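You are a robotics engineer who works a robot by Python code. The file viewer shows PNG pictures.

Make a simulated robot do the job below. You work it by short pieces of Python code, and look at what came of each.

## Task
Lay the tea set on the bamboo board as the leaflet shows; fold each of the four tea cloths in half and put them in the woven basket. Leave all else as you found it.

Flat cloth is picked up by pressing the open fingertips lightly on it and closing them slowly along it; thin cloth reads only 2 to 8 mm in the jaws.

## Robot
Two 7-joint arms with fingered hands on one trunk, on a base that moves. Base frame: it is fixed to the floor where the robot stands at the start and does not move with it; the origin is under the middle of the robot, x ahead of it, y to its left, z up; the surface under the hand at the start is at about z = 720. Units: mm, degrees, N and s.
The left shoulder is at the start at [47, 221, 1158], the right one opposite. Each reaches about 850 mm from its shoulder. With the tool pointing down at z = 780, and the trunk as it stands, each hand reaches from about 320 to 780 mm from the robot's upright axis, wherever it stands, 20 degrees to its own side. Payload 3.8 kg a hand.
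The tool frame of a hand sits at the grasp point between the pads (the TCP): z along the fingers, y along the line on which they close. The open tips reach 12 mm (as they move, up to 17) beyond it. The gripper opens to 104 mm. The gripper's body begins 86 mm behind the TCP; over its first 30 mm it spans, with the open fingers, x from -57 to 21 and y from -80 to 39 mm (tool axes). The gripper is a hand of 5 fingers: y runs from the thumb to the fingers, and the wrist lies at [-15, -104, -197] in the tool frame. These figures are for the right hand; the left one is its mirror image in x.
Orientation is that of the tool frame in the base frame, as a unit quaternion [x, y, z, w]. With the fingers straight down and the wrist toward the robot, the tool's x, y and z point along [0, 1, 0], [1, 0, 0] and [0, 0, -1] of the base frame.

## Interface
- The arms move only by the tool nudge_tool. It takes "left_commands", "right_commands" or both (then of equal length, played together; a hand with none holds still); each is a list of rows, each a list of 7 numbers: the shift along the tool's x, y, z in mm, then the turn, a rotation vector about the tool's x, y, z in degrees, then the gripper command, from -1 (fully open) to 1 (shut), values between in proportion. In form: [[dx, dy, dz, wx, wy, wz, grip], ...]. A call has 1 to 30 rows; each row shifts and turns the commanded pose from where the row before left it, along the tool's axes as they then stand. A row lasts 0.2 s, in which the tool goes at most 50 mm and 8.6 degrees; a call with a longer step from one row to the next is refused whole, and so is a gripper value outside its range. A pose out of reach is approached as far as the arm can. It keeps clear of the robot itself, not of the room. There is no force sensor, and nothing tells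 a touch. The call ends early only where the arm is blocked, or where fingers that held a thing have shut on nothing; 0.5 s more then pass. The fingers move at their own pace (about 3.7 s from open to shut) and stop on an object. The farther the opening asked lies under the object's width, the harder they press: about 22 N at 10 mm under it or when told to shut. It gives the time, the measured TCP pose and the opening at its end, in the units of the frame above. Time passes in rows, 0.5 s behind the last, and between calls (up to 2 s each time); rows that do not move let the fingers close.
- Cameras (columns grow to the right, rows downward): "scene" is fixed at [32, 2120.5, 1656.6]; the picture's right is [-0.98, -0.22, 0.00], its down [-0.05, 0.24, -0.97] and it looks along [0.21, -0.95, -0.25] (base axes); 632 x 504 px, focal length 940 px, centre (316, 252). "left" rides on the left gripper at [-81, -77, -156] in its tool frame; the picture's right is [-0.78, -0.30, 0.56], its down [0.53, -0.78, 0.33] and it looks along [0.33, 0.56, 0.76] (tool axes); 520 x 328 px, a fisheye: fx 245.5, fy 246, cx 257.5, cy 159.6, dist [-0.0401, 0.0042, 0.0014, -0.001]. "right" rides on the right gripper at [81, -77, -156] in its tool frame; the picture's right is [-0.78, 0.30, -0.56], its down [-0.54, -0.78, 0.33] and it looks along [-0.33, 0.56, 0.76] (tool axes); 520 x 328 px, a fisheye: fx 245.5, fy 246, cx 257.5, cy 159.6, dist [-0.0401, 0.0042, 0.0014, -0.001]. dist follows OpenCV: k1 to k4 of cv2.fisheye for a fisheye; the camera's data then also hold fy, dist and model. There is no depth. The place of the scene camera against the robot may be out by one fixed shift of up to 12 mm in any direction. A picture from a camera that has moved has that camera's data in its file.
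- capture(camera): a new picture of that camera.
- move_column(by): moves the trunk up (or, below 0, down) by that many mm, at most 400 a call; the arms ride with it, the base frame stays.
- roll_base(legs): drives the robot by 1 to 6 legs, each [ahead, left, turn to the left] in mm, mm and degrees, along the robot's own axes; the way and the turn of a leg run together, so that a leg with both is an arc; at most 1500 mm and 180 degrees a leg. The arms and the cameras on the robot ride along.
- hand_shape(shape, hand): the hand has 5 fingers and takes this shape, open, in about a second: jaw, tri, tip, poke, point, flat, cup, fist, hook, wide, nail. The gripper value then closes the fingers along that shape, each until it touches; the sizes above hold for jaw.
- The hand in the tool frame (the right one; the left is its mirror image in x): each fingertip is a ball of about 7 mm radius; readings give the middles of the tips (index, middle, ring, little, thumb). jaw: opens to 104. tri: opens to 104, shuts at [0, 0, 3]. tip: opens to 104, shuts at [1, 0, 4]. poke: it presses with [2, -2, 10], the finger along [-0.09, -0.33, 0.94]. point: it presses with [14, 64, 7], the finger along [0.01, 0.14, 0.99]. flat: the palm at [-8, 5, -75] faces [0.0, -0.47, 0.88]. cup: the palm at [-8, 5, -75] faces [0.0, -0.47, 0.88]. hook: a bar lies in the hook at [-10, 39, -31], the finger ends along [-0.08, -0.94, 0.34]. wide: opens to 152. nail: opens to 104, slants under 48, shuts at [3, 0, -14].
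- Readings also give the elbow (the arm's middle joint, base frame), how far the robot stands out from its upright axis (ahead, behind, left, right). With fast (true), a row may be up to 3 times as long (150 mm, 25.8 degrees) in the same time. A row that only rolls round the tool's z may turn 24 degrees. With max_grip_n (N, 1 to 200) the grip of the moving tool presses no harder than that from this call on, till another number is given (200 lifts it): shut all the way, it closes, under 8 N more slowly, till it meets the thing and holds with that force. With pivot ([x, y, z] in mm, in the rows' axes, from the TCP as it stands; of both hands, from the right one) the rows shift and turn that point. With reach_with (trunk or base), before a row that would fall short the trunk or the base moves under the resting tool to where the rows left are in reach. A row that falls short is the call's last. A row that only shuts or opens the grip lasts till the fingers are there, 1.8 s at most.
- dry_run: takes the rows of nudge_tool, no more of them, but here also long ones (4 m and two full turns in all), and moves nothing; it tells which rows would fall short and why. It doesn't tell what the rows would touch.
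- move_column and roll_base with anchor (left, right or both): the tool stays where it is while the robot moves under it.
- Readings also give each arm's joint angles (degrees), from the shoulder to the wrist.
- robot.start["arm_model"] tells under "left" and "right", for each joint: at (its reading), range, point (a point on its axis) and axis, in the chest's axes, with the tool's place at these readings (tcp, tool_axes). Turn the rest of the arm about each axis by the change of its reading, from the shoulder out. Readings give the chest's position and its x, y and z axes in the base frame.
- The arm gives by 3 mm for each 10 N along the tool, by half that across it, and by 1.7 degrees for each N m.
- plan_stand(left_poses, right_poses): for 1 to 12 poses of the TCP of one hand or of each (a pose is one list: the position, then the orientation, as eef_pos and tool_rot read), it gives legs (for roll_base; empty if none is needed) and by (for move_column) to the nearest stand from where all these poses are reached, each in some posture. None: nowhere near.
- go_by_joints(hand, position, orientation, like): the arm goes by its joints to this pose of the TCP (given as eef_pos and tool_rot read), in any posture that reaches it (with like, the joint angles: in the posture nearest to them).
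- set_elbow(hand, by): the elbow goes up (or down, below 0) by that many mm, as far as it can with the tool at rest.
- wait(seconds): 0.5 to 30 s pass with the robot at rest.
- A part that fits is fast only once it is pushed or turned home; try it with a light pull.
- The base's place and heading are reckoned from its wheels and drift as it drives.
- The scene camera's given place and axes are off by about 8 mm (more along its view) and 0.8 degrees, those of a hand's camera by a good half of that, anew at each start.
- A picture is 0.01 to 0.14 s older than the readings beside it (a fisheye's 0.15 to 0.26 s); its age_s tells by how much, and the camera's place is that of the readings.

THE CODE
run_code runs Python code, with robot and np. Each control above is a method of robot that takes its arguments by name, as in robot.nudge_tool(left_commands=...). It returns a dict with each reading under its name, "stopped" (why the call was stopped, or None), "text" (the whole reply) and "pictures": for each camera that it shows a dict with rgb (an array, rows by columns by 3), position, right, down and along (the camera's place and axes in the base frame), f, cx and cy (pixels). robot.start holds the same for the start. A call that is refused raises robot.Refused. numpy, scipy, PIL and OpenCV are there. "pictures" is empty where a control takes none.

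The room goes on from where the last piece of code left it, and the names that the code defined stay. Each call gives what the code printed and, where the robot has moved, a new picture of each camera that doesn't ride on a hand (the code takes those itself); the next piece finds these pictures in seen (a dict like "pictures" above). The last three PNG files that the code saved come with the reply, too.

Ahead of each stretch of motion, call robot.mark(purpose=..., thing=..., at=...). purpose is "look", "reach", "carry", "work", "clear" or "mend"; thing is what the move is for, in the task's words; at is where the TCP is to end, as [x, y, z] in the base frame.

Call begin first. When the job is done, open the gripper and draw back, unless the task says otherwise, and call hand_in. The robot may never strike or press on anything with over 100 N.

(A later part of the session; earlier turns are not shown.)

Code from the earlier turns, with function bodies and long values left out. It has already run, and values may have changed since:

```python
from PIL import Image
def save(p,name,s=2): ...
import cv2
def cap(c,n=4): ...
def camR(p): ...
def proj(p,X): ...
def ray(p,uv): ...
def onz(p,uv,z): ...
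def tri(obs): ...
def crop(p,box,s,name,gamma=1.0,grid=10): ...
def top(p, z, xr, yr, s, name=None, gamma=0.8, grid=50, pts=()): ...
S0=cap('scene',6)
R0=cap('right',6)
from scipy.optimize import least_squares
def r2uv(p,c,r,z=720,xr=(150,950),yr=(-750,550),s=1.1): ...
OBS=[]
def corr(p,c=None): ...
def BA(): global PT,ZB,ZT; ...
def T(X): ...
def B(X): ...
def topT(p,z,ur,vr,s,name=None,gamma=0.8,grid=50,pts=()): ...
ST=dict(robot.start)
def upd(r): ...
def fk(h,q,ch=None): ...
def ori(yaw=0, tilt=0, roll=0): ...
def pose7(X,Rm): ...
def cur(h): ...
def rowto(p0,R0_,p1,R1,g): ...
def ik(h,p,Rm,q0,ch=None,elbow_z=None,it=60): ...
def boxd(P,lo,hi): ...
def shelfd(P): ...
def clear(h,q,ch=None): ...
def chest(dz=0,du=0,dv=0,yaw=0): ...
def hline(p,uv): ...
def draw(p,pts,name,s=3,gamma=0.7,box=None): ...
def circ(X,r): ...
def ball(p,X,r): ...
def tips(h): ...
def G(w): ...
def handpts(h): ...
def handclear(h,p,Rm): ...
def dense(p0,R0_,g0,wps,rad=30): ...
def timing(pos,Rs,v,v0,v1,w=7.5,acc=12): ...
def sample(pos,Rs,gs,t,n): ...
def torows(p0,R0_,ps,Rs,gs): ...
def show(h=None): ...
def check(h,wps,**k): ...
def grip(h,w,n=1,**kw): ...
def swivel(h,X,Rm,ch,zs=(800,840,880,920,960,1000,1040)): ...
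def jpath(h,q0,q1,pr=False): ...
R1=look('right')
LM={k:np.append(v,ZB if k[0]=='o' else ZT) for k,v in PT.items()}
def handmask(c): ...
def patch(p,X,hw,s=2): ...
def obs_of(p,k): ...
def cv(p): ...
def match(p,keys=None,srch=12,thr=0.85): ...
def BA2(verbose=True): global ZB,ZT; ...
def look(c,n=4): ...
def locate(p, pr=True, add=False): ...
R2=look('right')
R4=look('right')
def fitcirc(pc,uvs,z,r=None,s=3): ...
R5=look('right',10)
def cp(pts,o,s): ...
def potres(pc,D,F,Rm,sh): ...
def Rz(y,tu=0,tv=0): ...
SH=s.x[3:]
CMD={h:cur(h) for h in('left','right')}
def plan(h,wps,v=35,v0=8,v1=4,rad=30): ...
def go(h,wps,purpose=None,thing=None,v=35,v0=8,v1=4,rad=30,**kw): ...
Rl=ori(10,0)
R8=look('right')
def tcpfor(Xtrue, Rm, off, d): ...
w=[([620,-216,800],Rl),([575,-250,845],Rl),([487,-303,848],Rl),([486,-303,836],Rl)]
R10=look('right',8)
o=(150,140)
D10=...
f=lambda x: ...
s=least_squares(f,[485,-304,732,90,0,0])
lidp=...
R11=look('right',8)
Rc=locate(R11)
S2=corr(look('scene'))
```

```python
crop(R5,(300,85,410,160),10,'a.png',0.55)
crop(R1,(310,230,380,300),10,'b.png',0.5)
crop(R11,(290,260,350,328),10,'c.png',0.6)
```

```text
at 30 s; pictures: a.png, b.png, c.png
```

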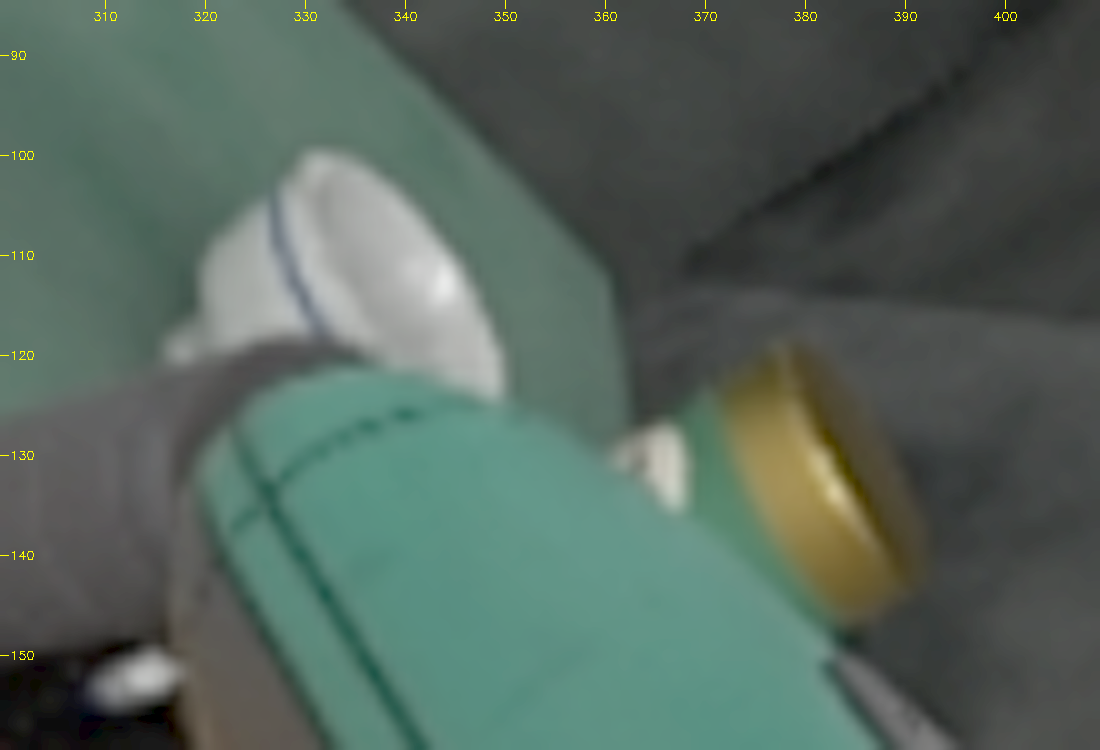

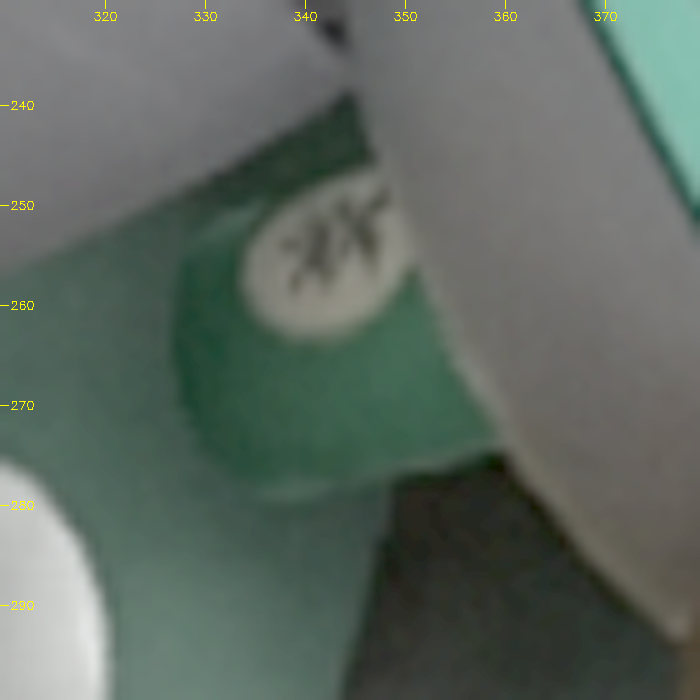

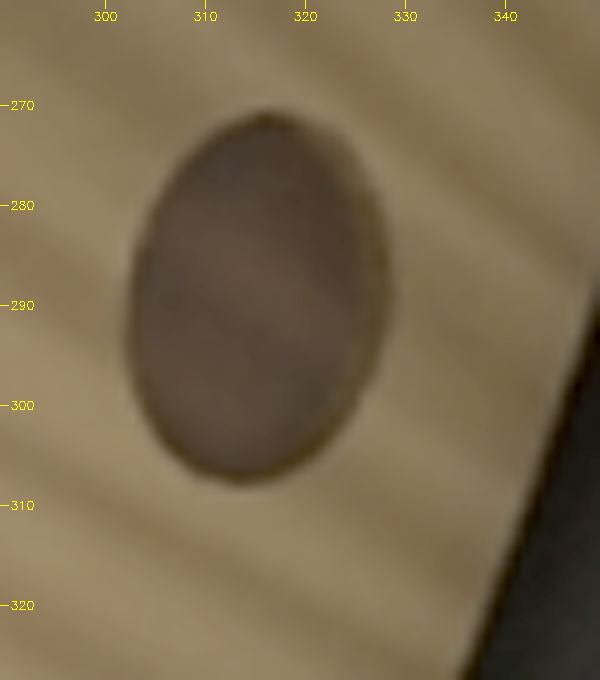

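```python
S=cv(S0)
X,e=tri([(S,(343,303.5)),(cv(R5),(385.3,131))]); print('caddy top',T(X),e); LM['#cad']=X
OBS+= [(S0,'#cad',np.array([343,303.5])),(R5,'#cad',np.array([385.3,131]))]
print('top r',np.linalg.norm(onz(cv(R5),(378.5,118.7),X[2])-onz(cv(R5),(391.3,143),X[2]))/2)
print('bottom',fitcirc(cv(R1),[tuple(v) for v in cp([(205,222),(178,270),(171,340),(185,420),(220,475),(262,495)],(310,230),10)],ZT,s=1))
print('D',fitcirc(cv(R5),[tuple(v) for v in cp([(320,149),(375,170),(440,235),(485,315),(504,385),(302,175),(318,255),(360,320)],(300,85),10)],757.3,s=1), T(onz(S,(334.7,323.7),757.3)))
print('recess',fitcirc(Rc,[tuple(v) for v in cp([(270,110),(195,148),(145,220),(126,320),(150,430),(240,489),(335,440),(385,350),(393,270),(370,175),(325,125)],(290,260),10)],ZB,s=1))
print('cup rec',fitcirc(cv(R4),[tuple(v) for v in cp([(100,720),(135,630),(235,590),(345,640),(412,770),(385,875),(285,916),(160,850)],(60,190),7)],ZB,s=1))
Rk=ori(-10,10)
w=[([484,-301,850],Rl,G(40)),([570,-400,850],ori(0,6),G(80)),([700,-490,812],Rk,G(85)),([742,-506,808],Rk,G(85))]
check('right',w)
```

```text
caddy top [ 748.2 -517.1  792.8] [np.float64(0.0), np.float64(0.0)]
top r 26.11875815970017
bottom (array([ 749.7, -517.8,   26.3]), np.float64(0.6))
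D (array([ 733.3, -419.1,   27.7]), np.float64(1.1)) [ 728.1 -417.3  757.3]
recess (array([ 486.7, -482.2,   28.3]), np.float64(0.4))
cup rec (array([ 372.2, -222.9,   18.2]), np.float64(0.6))
14 rows; shelf/wall clear [26. 15.]
every row is in reach
at 30 s; pictures: scene
```

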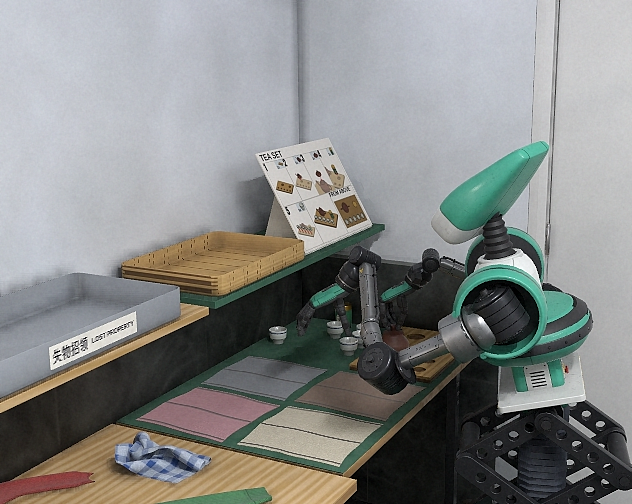

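```python
Rk=ori(0,10,-8)
robot.mark(purpose='clear',thing='teapot lid',at=B([484,-301,852]).tolist())
grip('right',32,1)
w=[([484,-301,852],Rl,G(50)),([580,-390,850],ori(4,6,-4),G(85)),([690,-480,815],Rk,G(88))]
check('right',w)
go('right',w,'reach','tea caddy',v=35,v0=6,v1=8,rad=25)
R12=look('right'); Rc=locate(R12,add=True)
X=LM['#cad']
draw(Rc,[circ(X,26.2),circ(np.append(X[:2],ZT),26.2),circ(B([731,-418,757.3]),27)]+[circ(LM['#'+k],27) for k in 'ABCE'],'a.png',3)
```

```text
right width 31.0 None [[5.5, 23.3, 3.1], [-10.7, 23.3, 4.1], [-27.6, 22.6, 0.9], [-42.2, 24.9, -11.7], [0.6, -24.1, 2.8]]
12 rows; shelf/wall clear [47. 47.]
every row is in reach
right T [ 689.9 -480.3  815. ] w 90.4 elb [ 224. -465. 1006.] q [  3.  77.  12.  81.  66. -42.   6.] chestz 1077.9
   off cmd [-0.1 -0.3  0. ]
no landmarks
at 34 s; pictures: scene, a.png
```

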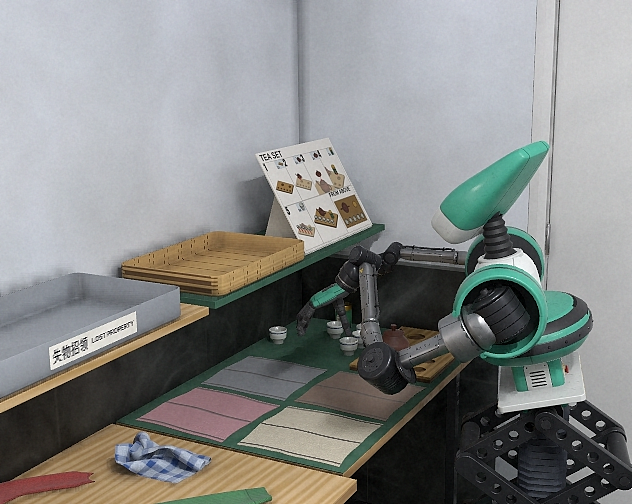

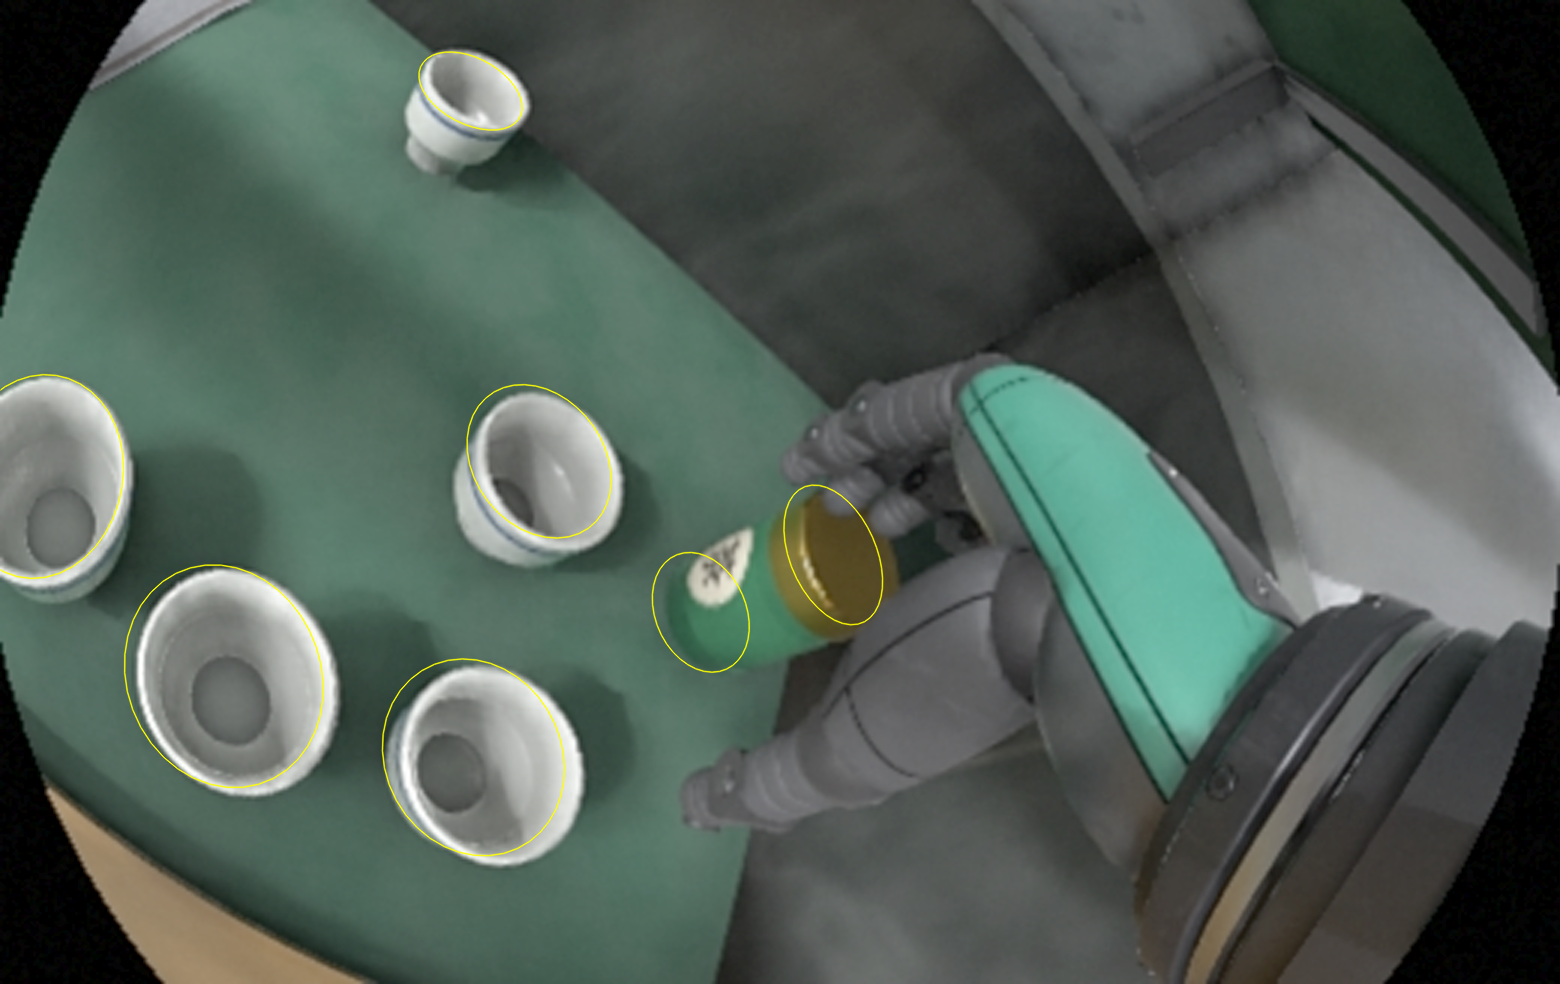

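```python
Rc=corr(R12)
cB=fitcirc(Rc,[(215,566),(160,605),(138,680),(170,760),(250,796),(320,760),(340,690),(300,610)],757.3)
cC=fitcirc(Rc,[(470,664),(420,695),(400,765),(430,835),(500,866),(565,835),(584,770),(545,695)],757.3)
cD=fitcirc(Rc,[(530,392),(488,412),(474,460),(500,520),(560,553),(608,530),(623,485),(590,420)],757.3)
print(cB,cC,cD,[T(LM['#'+k]) for k in 'BC'])
print(fitcirc(Rc,[(796,545),(812,600),(850,632),(900,580),(885,525)],792.8,26.3),fitcirc(Rc,[(667,605),(680,650),(720,672)],ZT,26.3))
def planeint(pa,uva,uvb,pb,uvs):
    o,da=hline(pa,uva); _,db=hline(pa,uvb); n=np.cross(da,db)
    for uv in uvs:
        o2,d2=hline(pb,uv); print(o2+d2*((o-o2)@n)/(d2@n))
planeint(S,(380,263),(452,270.7),Rc,[(1175/3,300/3),(1230/3,440/3),(1272/3,570/3)])
planeint(S,(380,263),(452,270.7),cv(R5),[(1385/3,420/3),(1425/3,520/3),(1460/3,615/3)])
print(T(tri([(Rc,(1160/3,255/3)),(cv(R5),(1275/3,228/3)),(cv(R0),(411.5,133)),(cv(R8),(1437/3,520/3))])[0]))
```

```text
(array([ 617.2, -375.1,   27.5]), np.float64(1.4)) (array([ 636.1, -445.7,   27.9]), np.float64(0.7)) (array([ 729.7, -422.9,   28. ]), np.float64(0.7)) [array([ 616.5, -370.9,  758.1]), array([ 635.8, -439.6,  757.5])]
(array([ 749.9, -526.4,   25. ]), np.float64(6.3)) (array([ 750.8, -523.7,   25. ]), np.float64(1.0))
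[ 827.7 -544.5  931. ]
[ 752.5 -548.8  930.3]
[ 700.7 -547.6  931. ]
[ 687.1 -576.9  923. ]
[ 616.2 -582.3  921.9]
[ 553.6 -577.5  923.6]
[ 921.9 -579.   926.1]
at 34 s; pictures: none, as the robot has not moved
```

```python
X=tcpfor(B([750.3,-523.3,766]),Rk,[-2,0.5,3.5],np.zeros(3)); print(X)
w=[(X+[-3,2,42],Rk,G(84)),(X,Rk,G(80))]
check('right',w)
go('right',w,'reach','tea caddy',v=22,v1=3,rad=14)
R13=look('right'); Rc=corr(R13)
draw(Rc,[circ(B([750.3,-523.3,792.8]),26.2),circ(B([750.3,-523.3,ZT]),26.2),circ(B([729.7,-422.9,757.3]),28)]+[ball(Rc,x,7) for x in tips('right')],'a.png',3)
```

```text
[ 749.2 -520.9  769. ]
6 rows; shelf/wall clear [26.  6.]
every row is in reach
right T [ 749.1 -520.5  768.7] w 79.6 elb [ 299. -409.  961.] q [ 47.  61. -14.  49.  64. -43. -20.] chestz 1077.9
   off cmd [-0.1  0.3 -0.3]
at 36 s; pictures: scene, a.png
```

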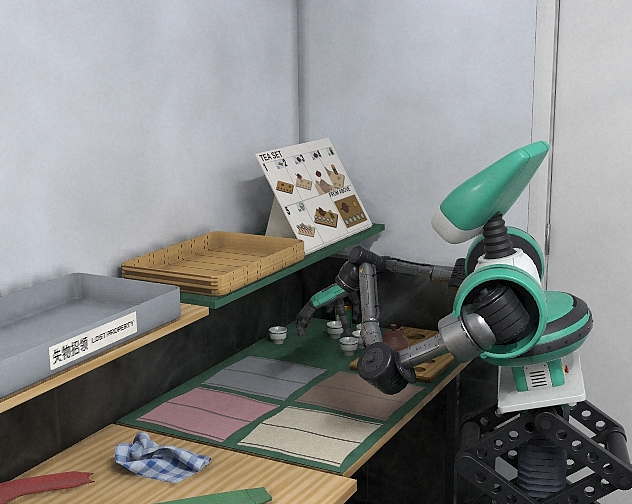

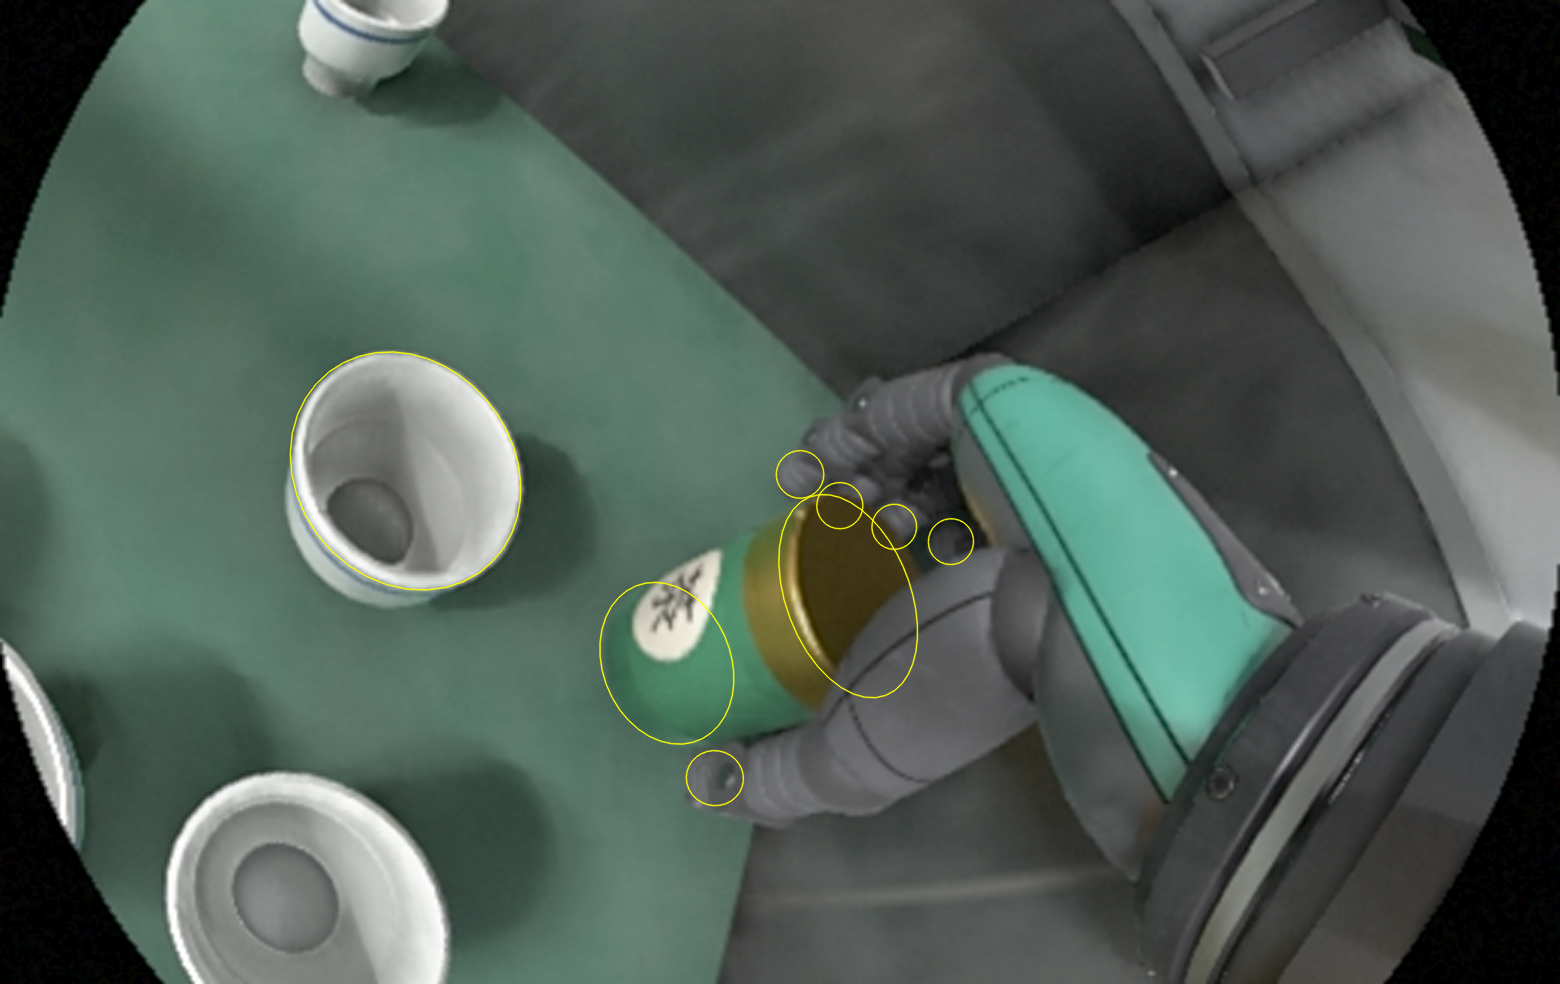

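```python
grip('right',40,2,max_grip_n=14)
R14=look('right')
Xh=tcpfor(B([486.7,-482.2,766+ZB-ZT+10]),Rk,[-2,0.5,3.5],np.zeros(3)); print(Xh)
w=[(X+[-3,3,52],Rk),([600,-497,825],Rk),(Xh+[0,0,28],Rk),(Xh,Rk)]
check('right',w)
go('right',w,'carry','tea caddy',v=32,v0=4,rad=22)
R15=look('right',8); Rc=locate(R15,add=True); print(ST['right_fingertips'])
crop(R14,(170,130,330,290),6,'a.png',0.55)
crop(R15,(170,130,330,290),7,'b.png',0.55)
S2=corr(look('scene')); crop(S2,(385,290,455,360),14,'c.png',0.7)
```

```text
right width 43.2 None [[6.3, 28.3, 4.3], [-10.7, 27.0, 4.4], [-27.9, 20.6, -0.3], [-43.0, 24.0, -12.5], [0.0, -34.3, 2.6]]
[ 485.6 -479.8  793.8]
13 rows; shelf/wall clear [22.  7.]
every row is in reach
right T [ 485.5 -479.1  793.5] w 43.6 elb [  30. -415.  906.] q [-34.  35.  60. 120.  58. -56.  -9.] chestz 1078.3
   off cmd [-0.1  0.7 -0.3]
no landmarks
[[5.5, 27.1, 4.3], [-10.7, 27.0, 4.4], [-27.9, 20.6, -0.3], [-43.0, 24.0, -12.5], [0.0, -35.0, 3.8]]
at 42 s; pictures: scene, a.png, b.png, c.png
```

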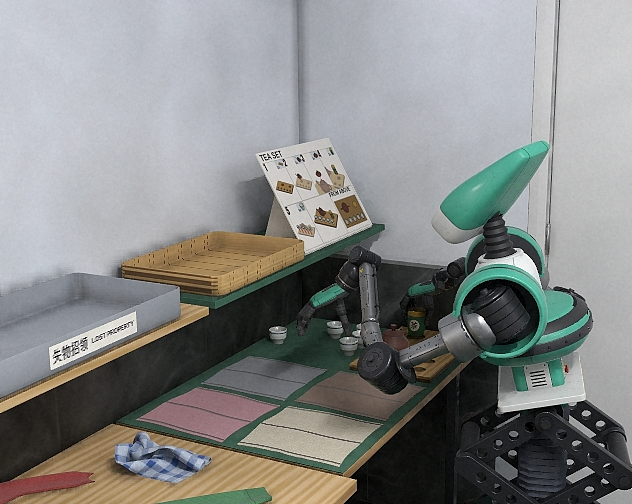

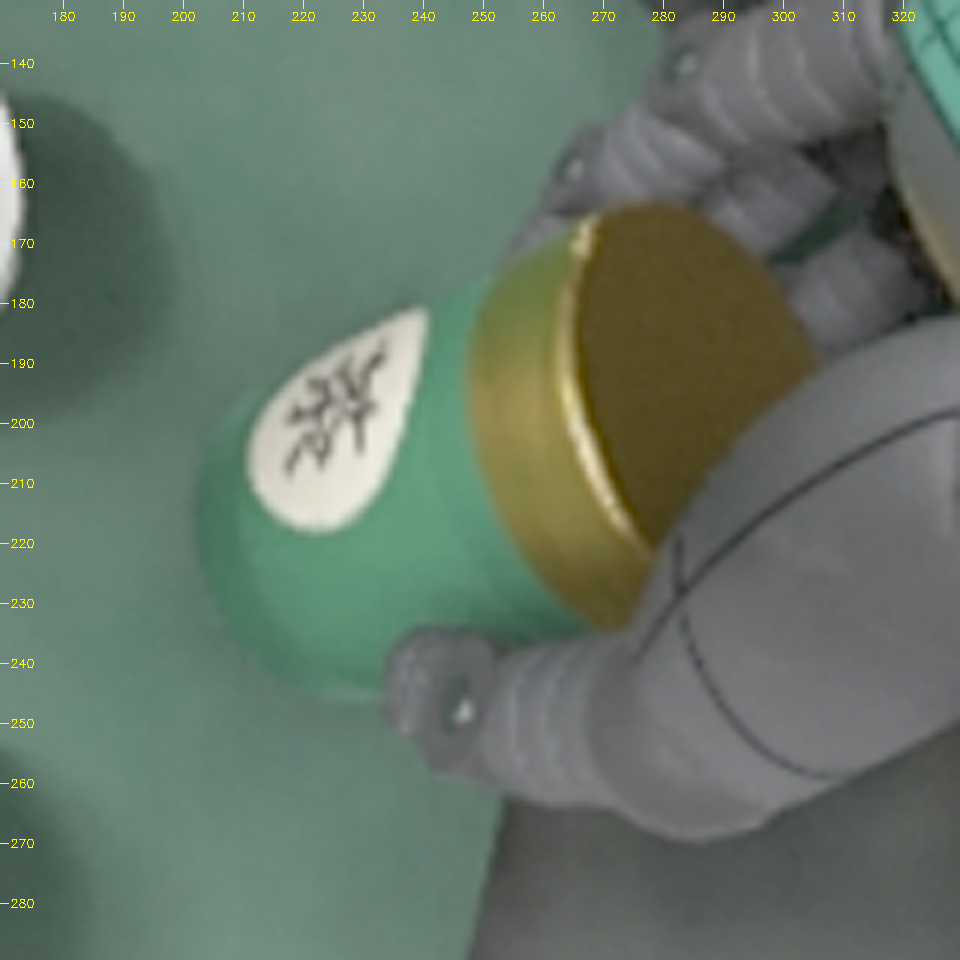

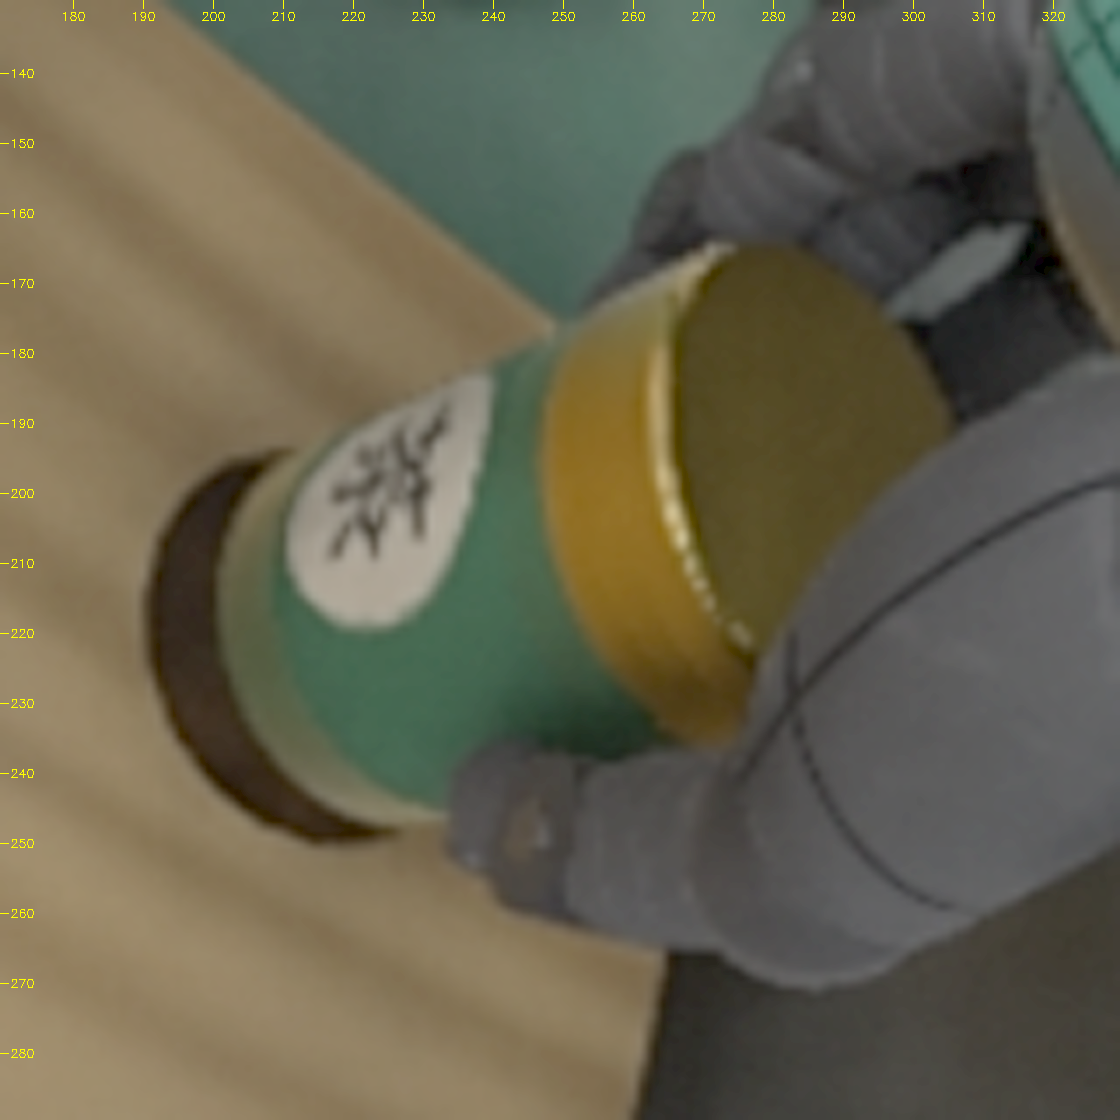

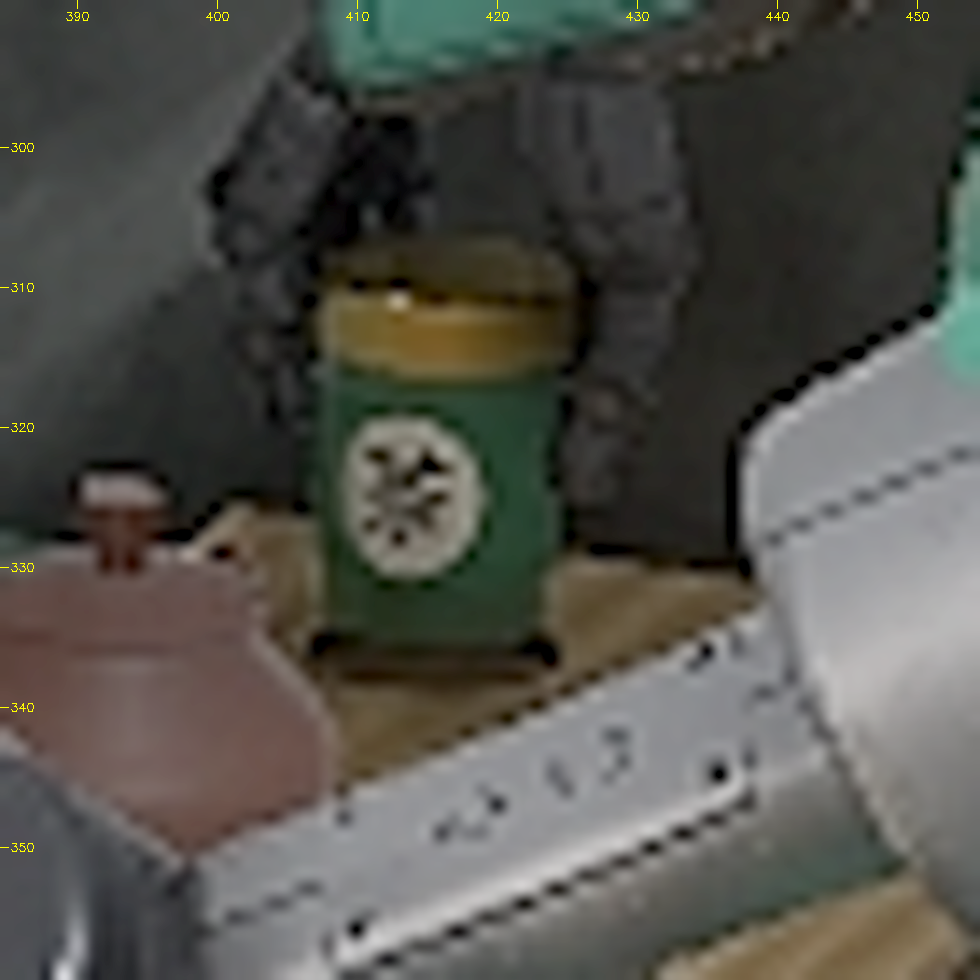

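```python
Rc=corr(R15); o=(170,130)
rec=[tuple(v) for v in cp([(280,450),(215,472),(168,525),(146,600),(158,690),(200,770),(260,822),(330,842),(385,836)],o,7)]
bot=[tuple(v) for v in cp([(255,483),(228,530),(216,600),(228,680),(270,755),(330,805),(400,826)],o,7)]
print('recess',fitcirc(Rc,rec,ZB,s=1))
for z in (741,743,745): print(z,fitcirc(Rc,bot,z,s=1))
lidb=[tuple(v) for v in cp([(556,350),(542,430),(548,520),(585,625),(650,712),(700,742)],o,7)]
topp=[tuple(v) for v in cp([(760,243),(830,262),(900,325),(948,410),(700,262),(662,340),(662,450),(695,570),(748,645)],o,7)]
print('top',fitcirc(Rc,topp,817.3,s=1),'lidb',fitcirc(Rc,lidb,802.5,s=1))
Sx=cap('scene',20)
# rectify the leaflet
src=np.float32([[254.5,153.3],[328,137],[371,222],[304,255]]); dst=np.float32([[0,0],[1300,0],[1300,950],[0,950]])
a=cv2.warpPerspective(Sx['rgb'],cv2.getPerspectiveTransform(src,dst),(1300,950),flags=cv2.INTER_CUBIC); Image.fromarray(a).save('a.png')
crop(R0,(395,0,460,40),14,'b.png',0.7)
```

```text
recess (array([ 487.1, -480.1,   28.1]), np.float64(0.2))
741 (array([ 489.6, -484.2,   27.1]), np.float64(0.1))
743 (array([ 488.4, -483. ,   26.8]), np.float64(0.1))
745 (array([ 487.2, -481.9,   26.5]), np.float64(0.1))
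top (array([ 490.5, -487.7,   28. ]), np.float64(0.5)) lidb (array([ 489.9, -486.2,   28.5]), np.float64(0.3))
at 42 s; pictures: a.png, b.png
```

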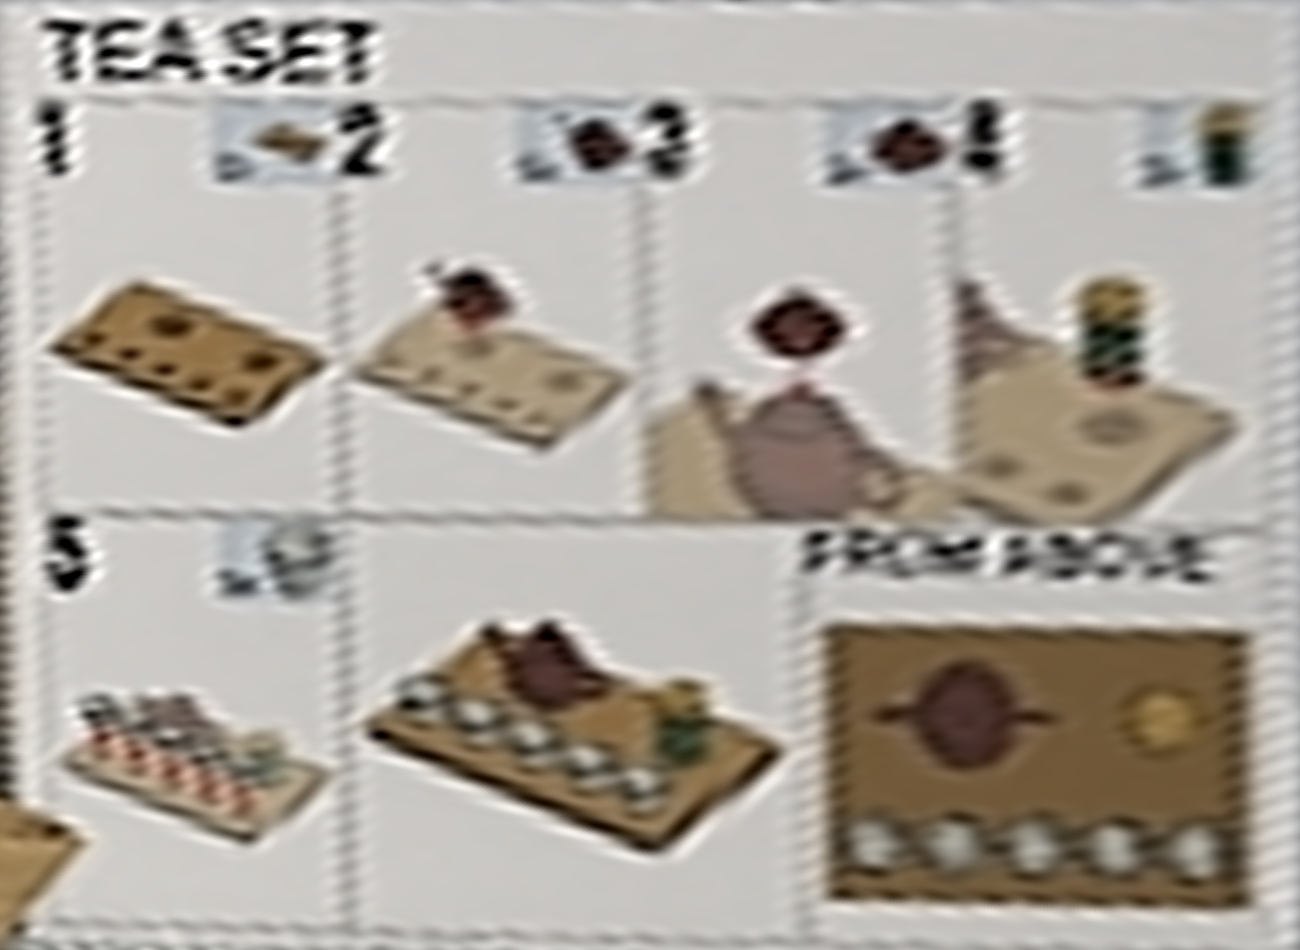

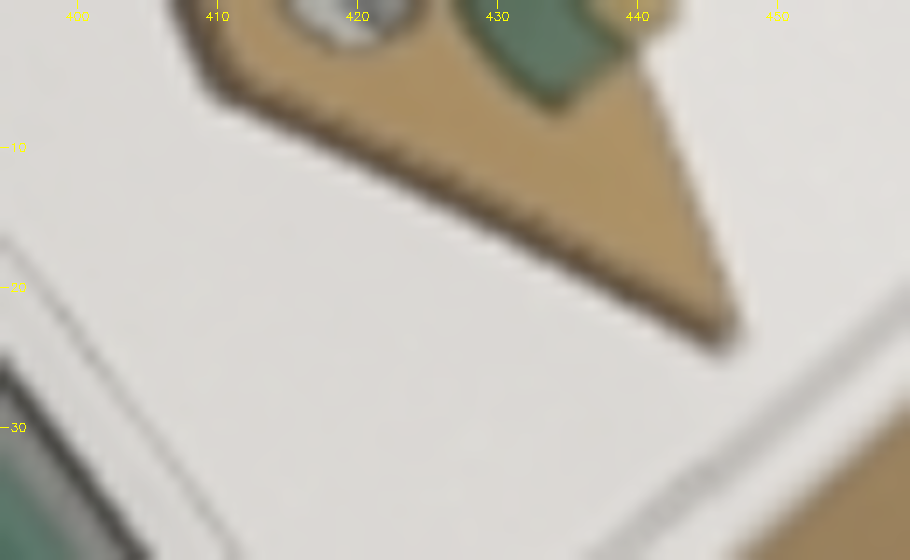

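```python
X0=T(CMD['right'][0])+[-0.7,2.3,0]
go('right',[(X0+[0,0,-6],Rk),(X0+[0,0,-15.2],Rk)],'carry','tea caddy',v=4,v0=3,v1=2,rad=2)
R16=look('right',8); Rc=corr(R16); print(ST['right_fingertips'])
crop(R16,(170,130,330,290),7,'b.png',0.55)
S2=corr(look('scene')); crop(S2,(385,290,455,360),14,'c.png',0.7)
```

```text
right T [ 484.7 -477.6  778.3] w 43.6 elb [  28. -411.  902.] q [-34.  34.  58. 119.  56. -55.  -9.] chestz 1078.3
   off cmd [-0.2 -0.2 -0.3]
[[5.5, 27.1, 4.3], [-10.7, 27.0, 4.4], [-27.9, 20.6, -0.3], [-43.0, 24.0, -12.5], [0.0, -35.0, 3.8]]
at 43 s; pictures: scene, b.png, c.png
```

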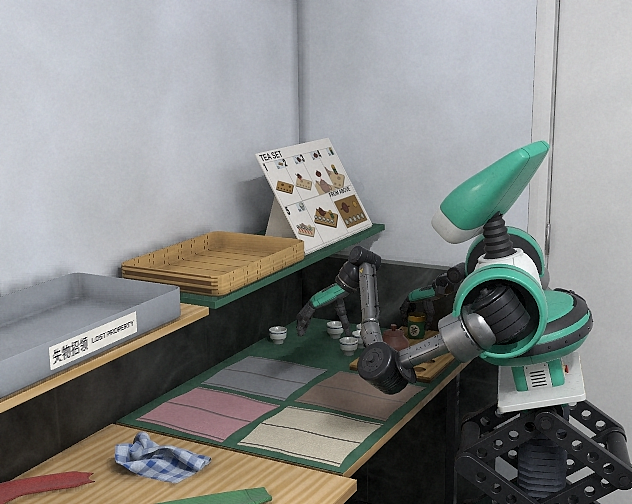

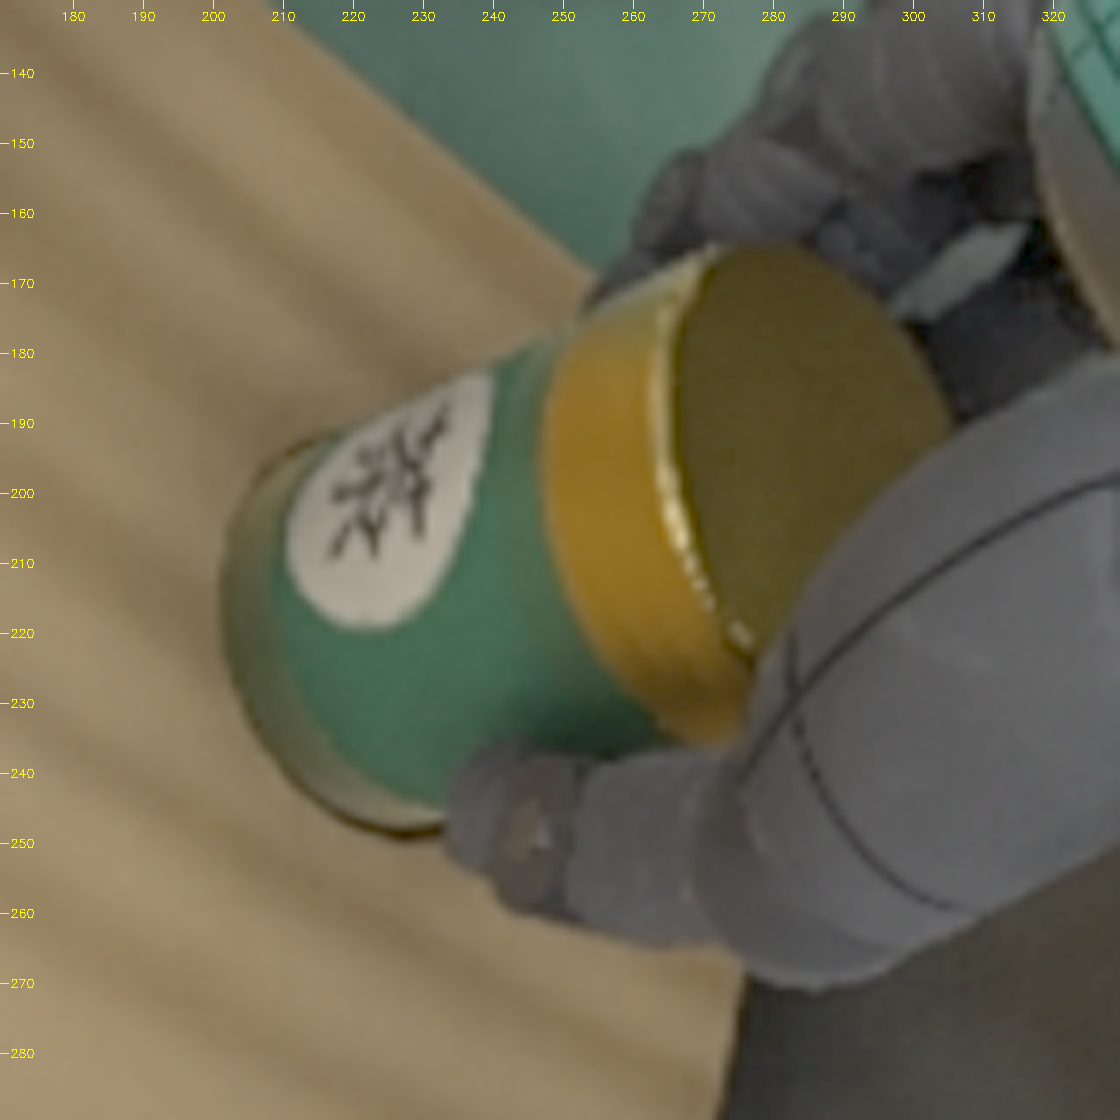

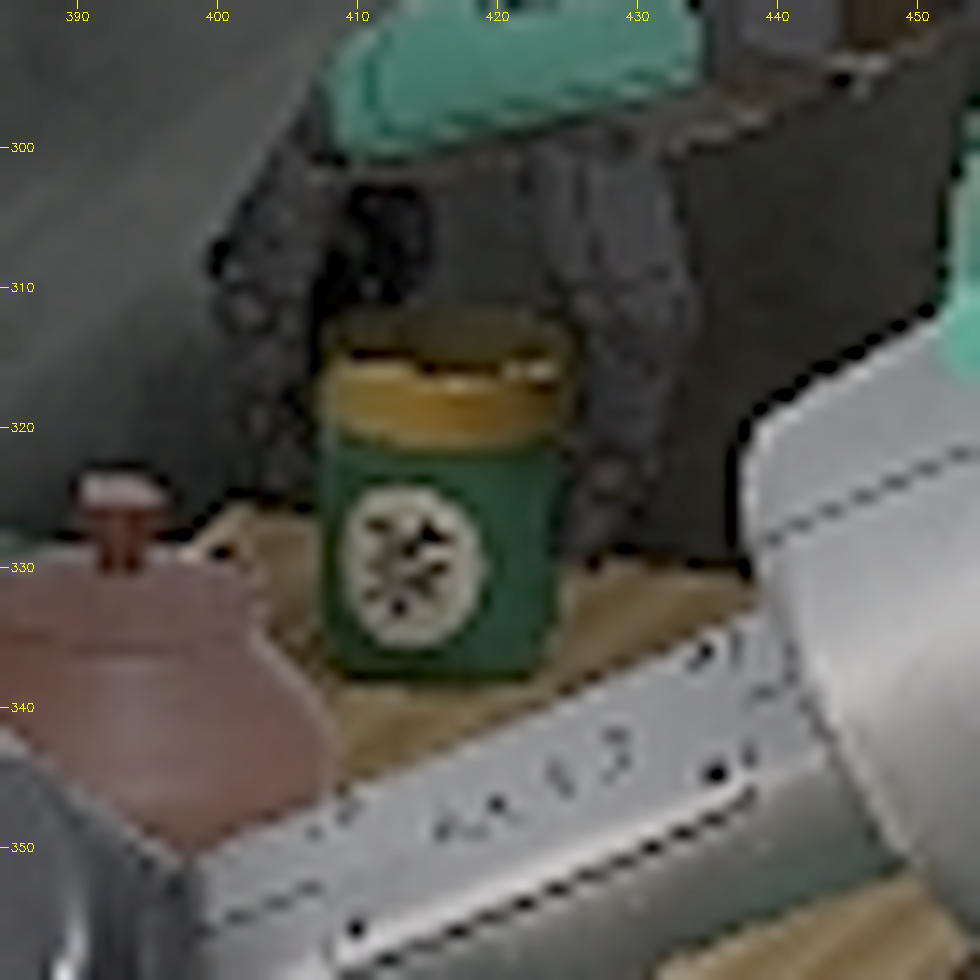

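```python
X0=T(CMD['right'][0])
go('right',[(X0+[0,0,-1.5],Rk)],v=2,v0=2,v1=2)
robot.mark(purpose='clear',thing='tea caddy',at=B(X0+[0,0,55]).tolist())
grip('right',76,1)
Ra=ori(20,0)
XA=tcpfor(LM['#A']*[1,1,0]+[0,0,747.5],Ra,[-2.5,-1,3.6],B([0,1.5,0])); print(XA)
w=[(X0+[0,2,58],Rk),([585,-390,838],ori(10,4,-3)),(XA+[0,0,62],Ra),(XA+[0,0,35],Ra)]
check('right',w)
go('right',w,'reach','first cup',v=35,v0=6,rad=22)
R17=look('right'); Rc=locate(R17,add=True)
draw(Rc,[circ(LM['#'+k],27.7) for k in 'ABCE']+[ball(Rc,x+R17.get('d',np.zeros(3))[:3],7) for x in tips('right')],'a.png',3)
```

```text
right T [ 484.9 -477.3  778. ] w 43.6 elb [  28. -411.  902.] q [-34.  34.  58. 119.  56. -54.  -9.] chestz 1078.3
   off cmd [-0.   0.2  0.9]
right width 76.0 None [[6.0, 44.4, 4.3], [-11.5, 45.0, 4.0], [-27.4, 45.3, -0.1], [-42.6, 46.8, -14.3], [0.5, -45.6, 2.9]]
[ 623.3 -296.7  751.1]
12 rows; shelf/wall clear [55. 50.]
every row is in reach
right T [ 623.4 -296.7  785.9] w 76.0 elb [ 233. -468. 1058.] q [-22.  89.  22. 102.  79. -41.  12.] chestz 1078.4
   off cmd [ 0.1 -0.1 -0.2]
right 6 marks; d [-0.1  1.6  0.8] [0.08, -0.03, 0.03] rms 0.31
at 48 s; pictures: scene, a.png
```

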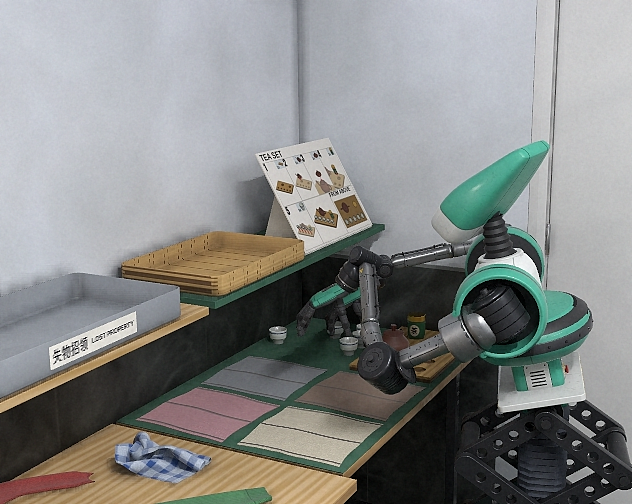

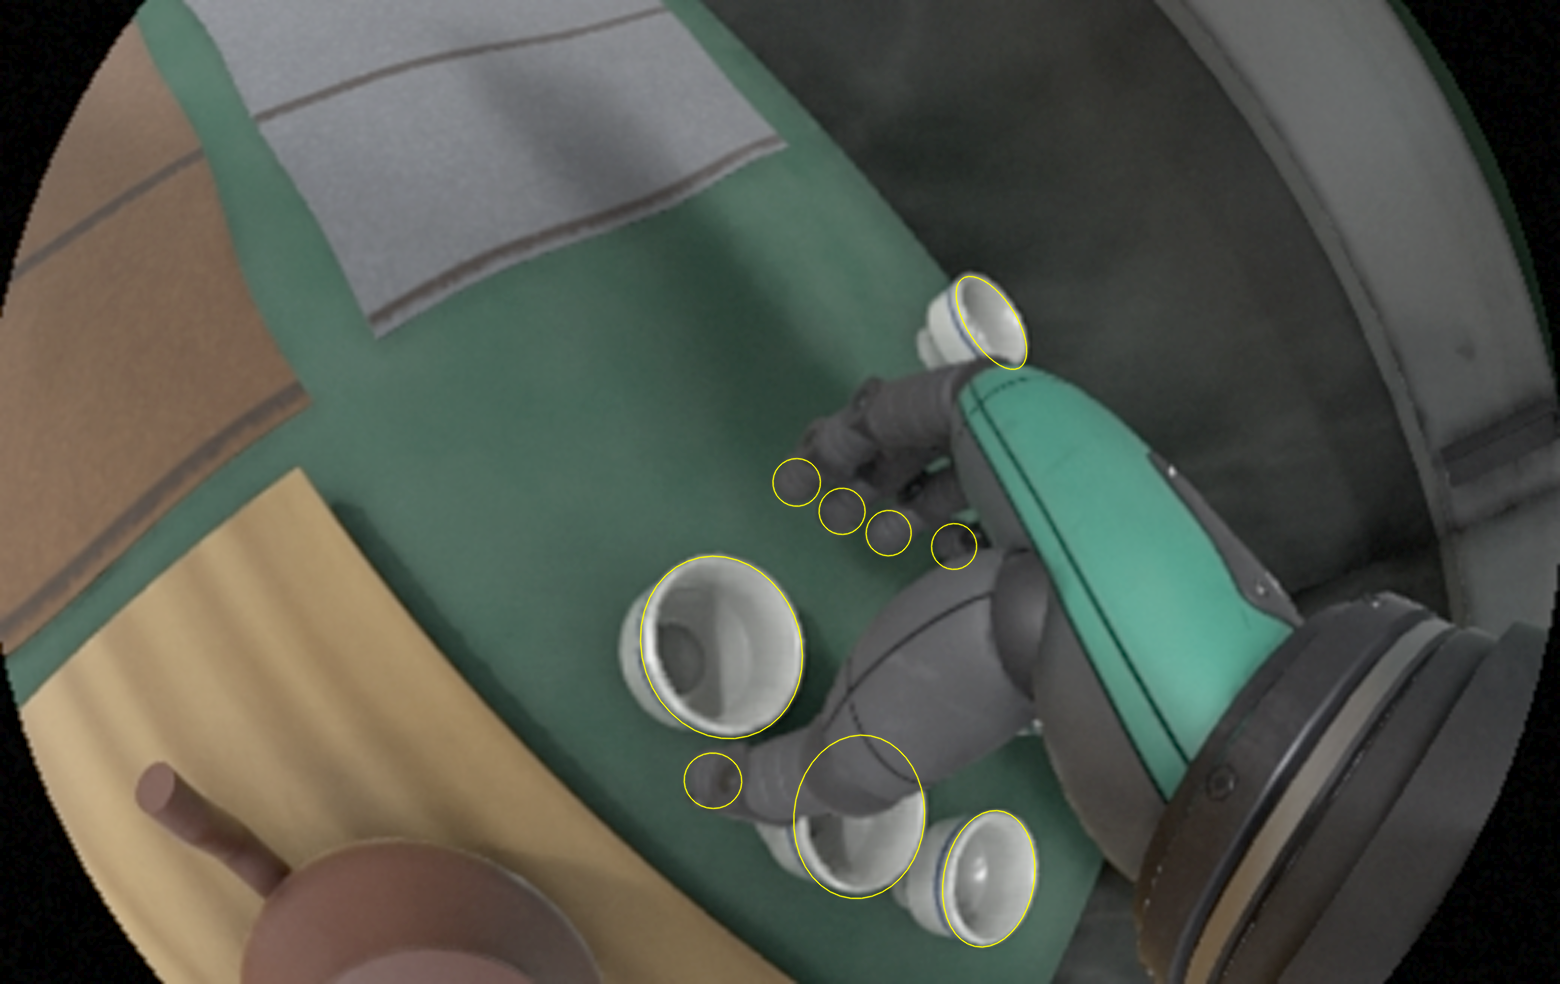

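```python
OFF=[-3,1,3.6]
def flat(X,z): return np.array([X[0],X[1],z])
XA=tcpfor(flat(LM['#A'],747.5),Ra,OFF,R17['d'][:3]); print(XA)
go('right',[(XA+[0,0,15],Ra),(XA,Ra,G(72))],'reach','first cup',v=15,v1=3,rad=6)
grip('right',42,2,max_grip_n=9)
Rg=look('right'); crop(Rg,(190,130,330,280),6,'a.png',0.7)
Rp1=ori(60,0)
Xh=tcpfor(flat(LM['o1'],747.5+ZB-ZT+9),Rp1,OFF,np.zeros(3)); print(Xh)
w=[(XA+[0,0,70],Ra),([520,-235,850],ori(35,0)),(Xh+[15,0,75],ori(57,0)),(Xh+[0,0,25],Rp1),(Xh,Rp1)]
check('right',w)
```

```text
[ 621.3 -297.   750.3]
right T [ 620.9 -296.4  749.9] w 72.7 elb [ 246. -464. 1073.] q [-26.  94.  18. 101.  79. -31.  15.] chestz 1078.4
   off cmd [-0.4  0.6 -0.4]
right width 45.4 None [[5.7, 29.8, 3.7], [-10.8, 29.2, 4.5], [-27.7, 24.1, -0.2], [-41.9, 25.5, -11.8], [0.1, -29.9, 2.9]]
[ 368.9 -222.   774.8]
15 rows; shelf/wall clear [ 56. 173.]
right hand would fall short: row 11 (row 11: joint 4 at its end (1 is at the shoulder); short by 10.0 mm and 1.0 degrees; another posture of the arm reaches the last pose; with reach_with the robot looks for a place from which the rows are in reach)
at 51 s; pictures: scene, a.png
```

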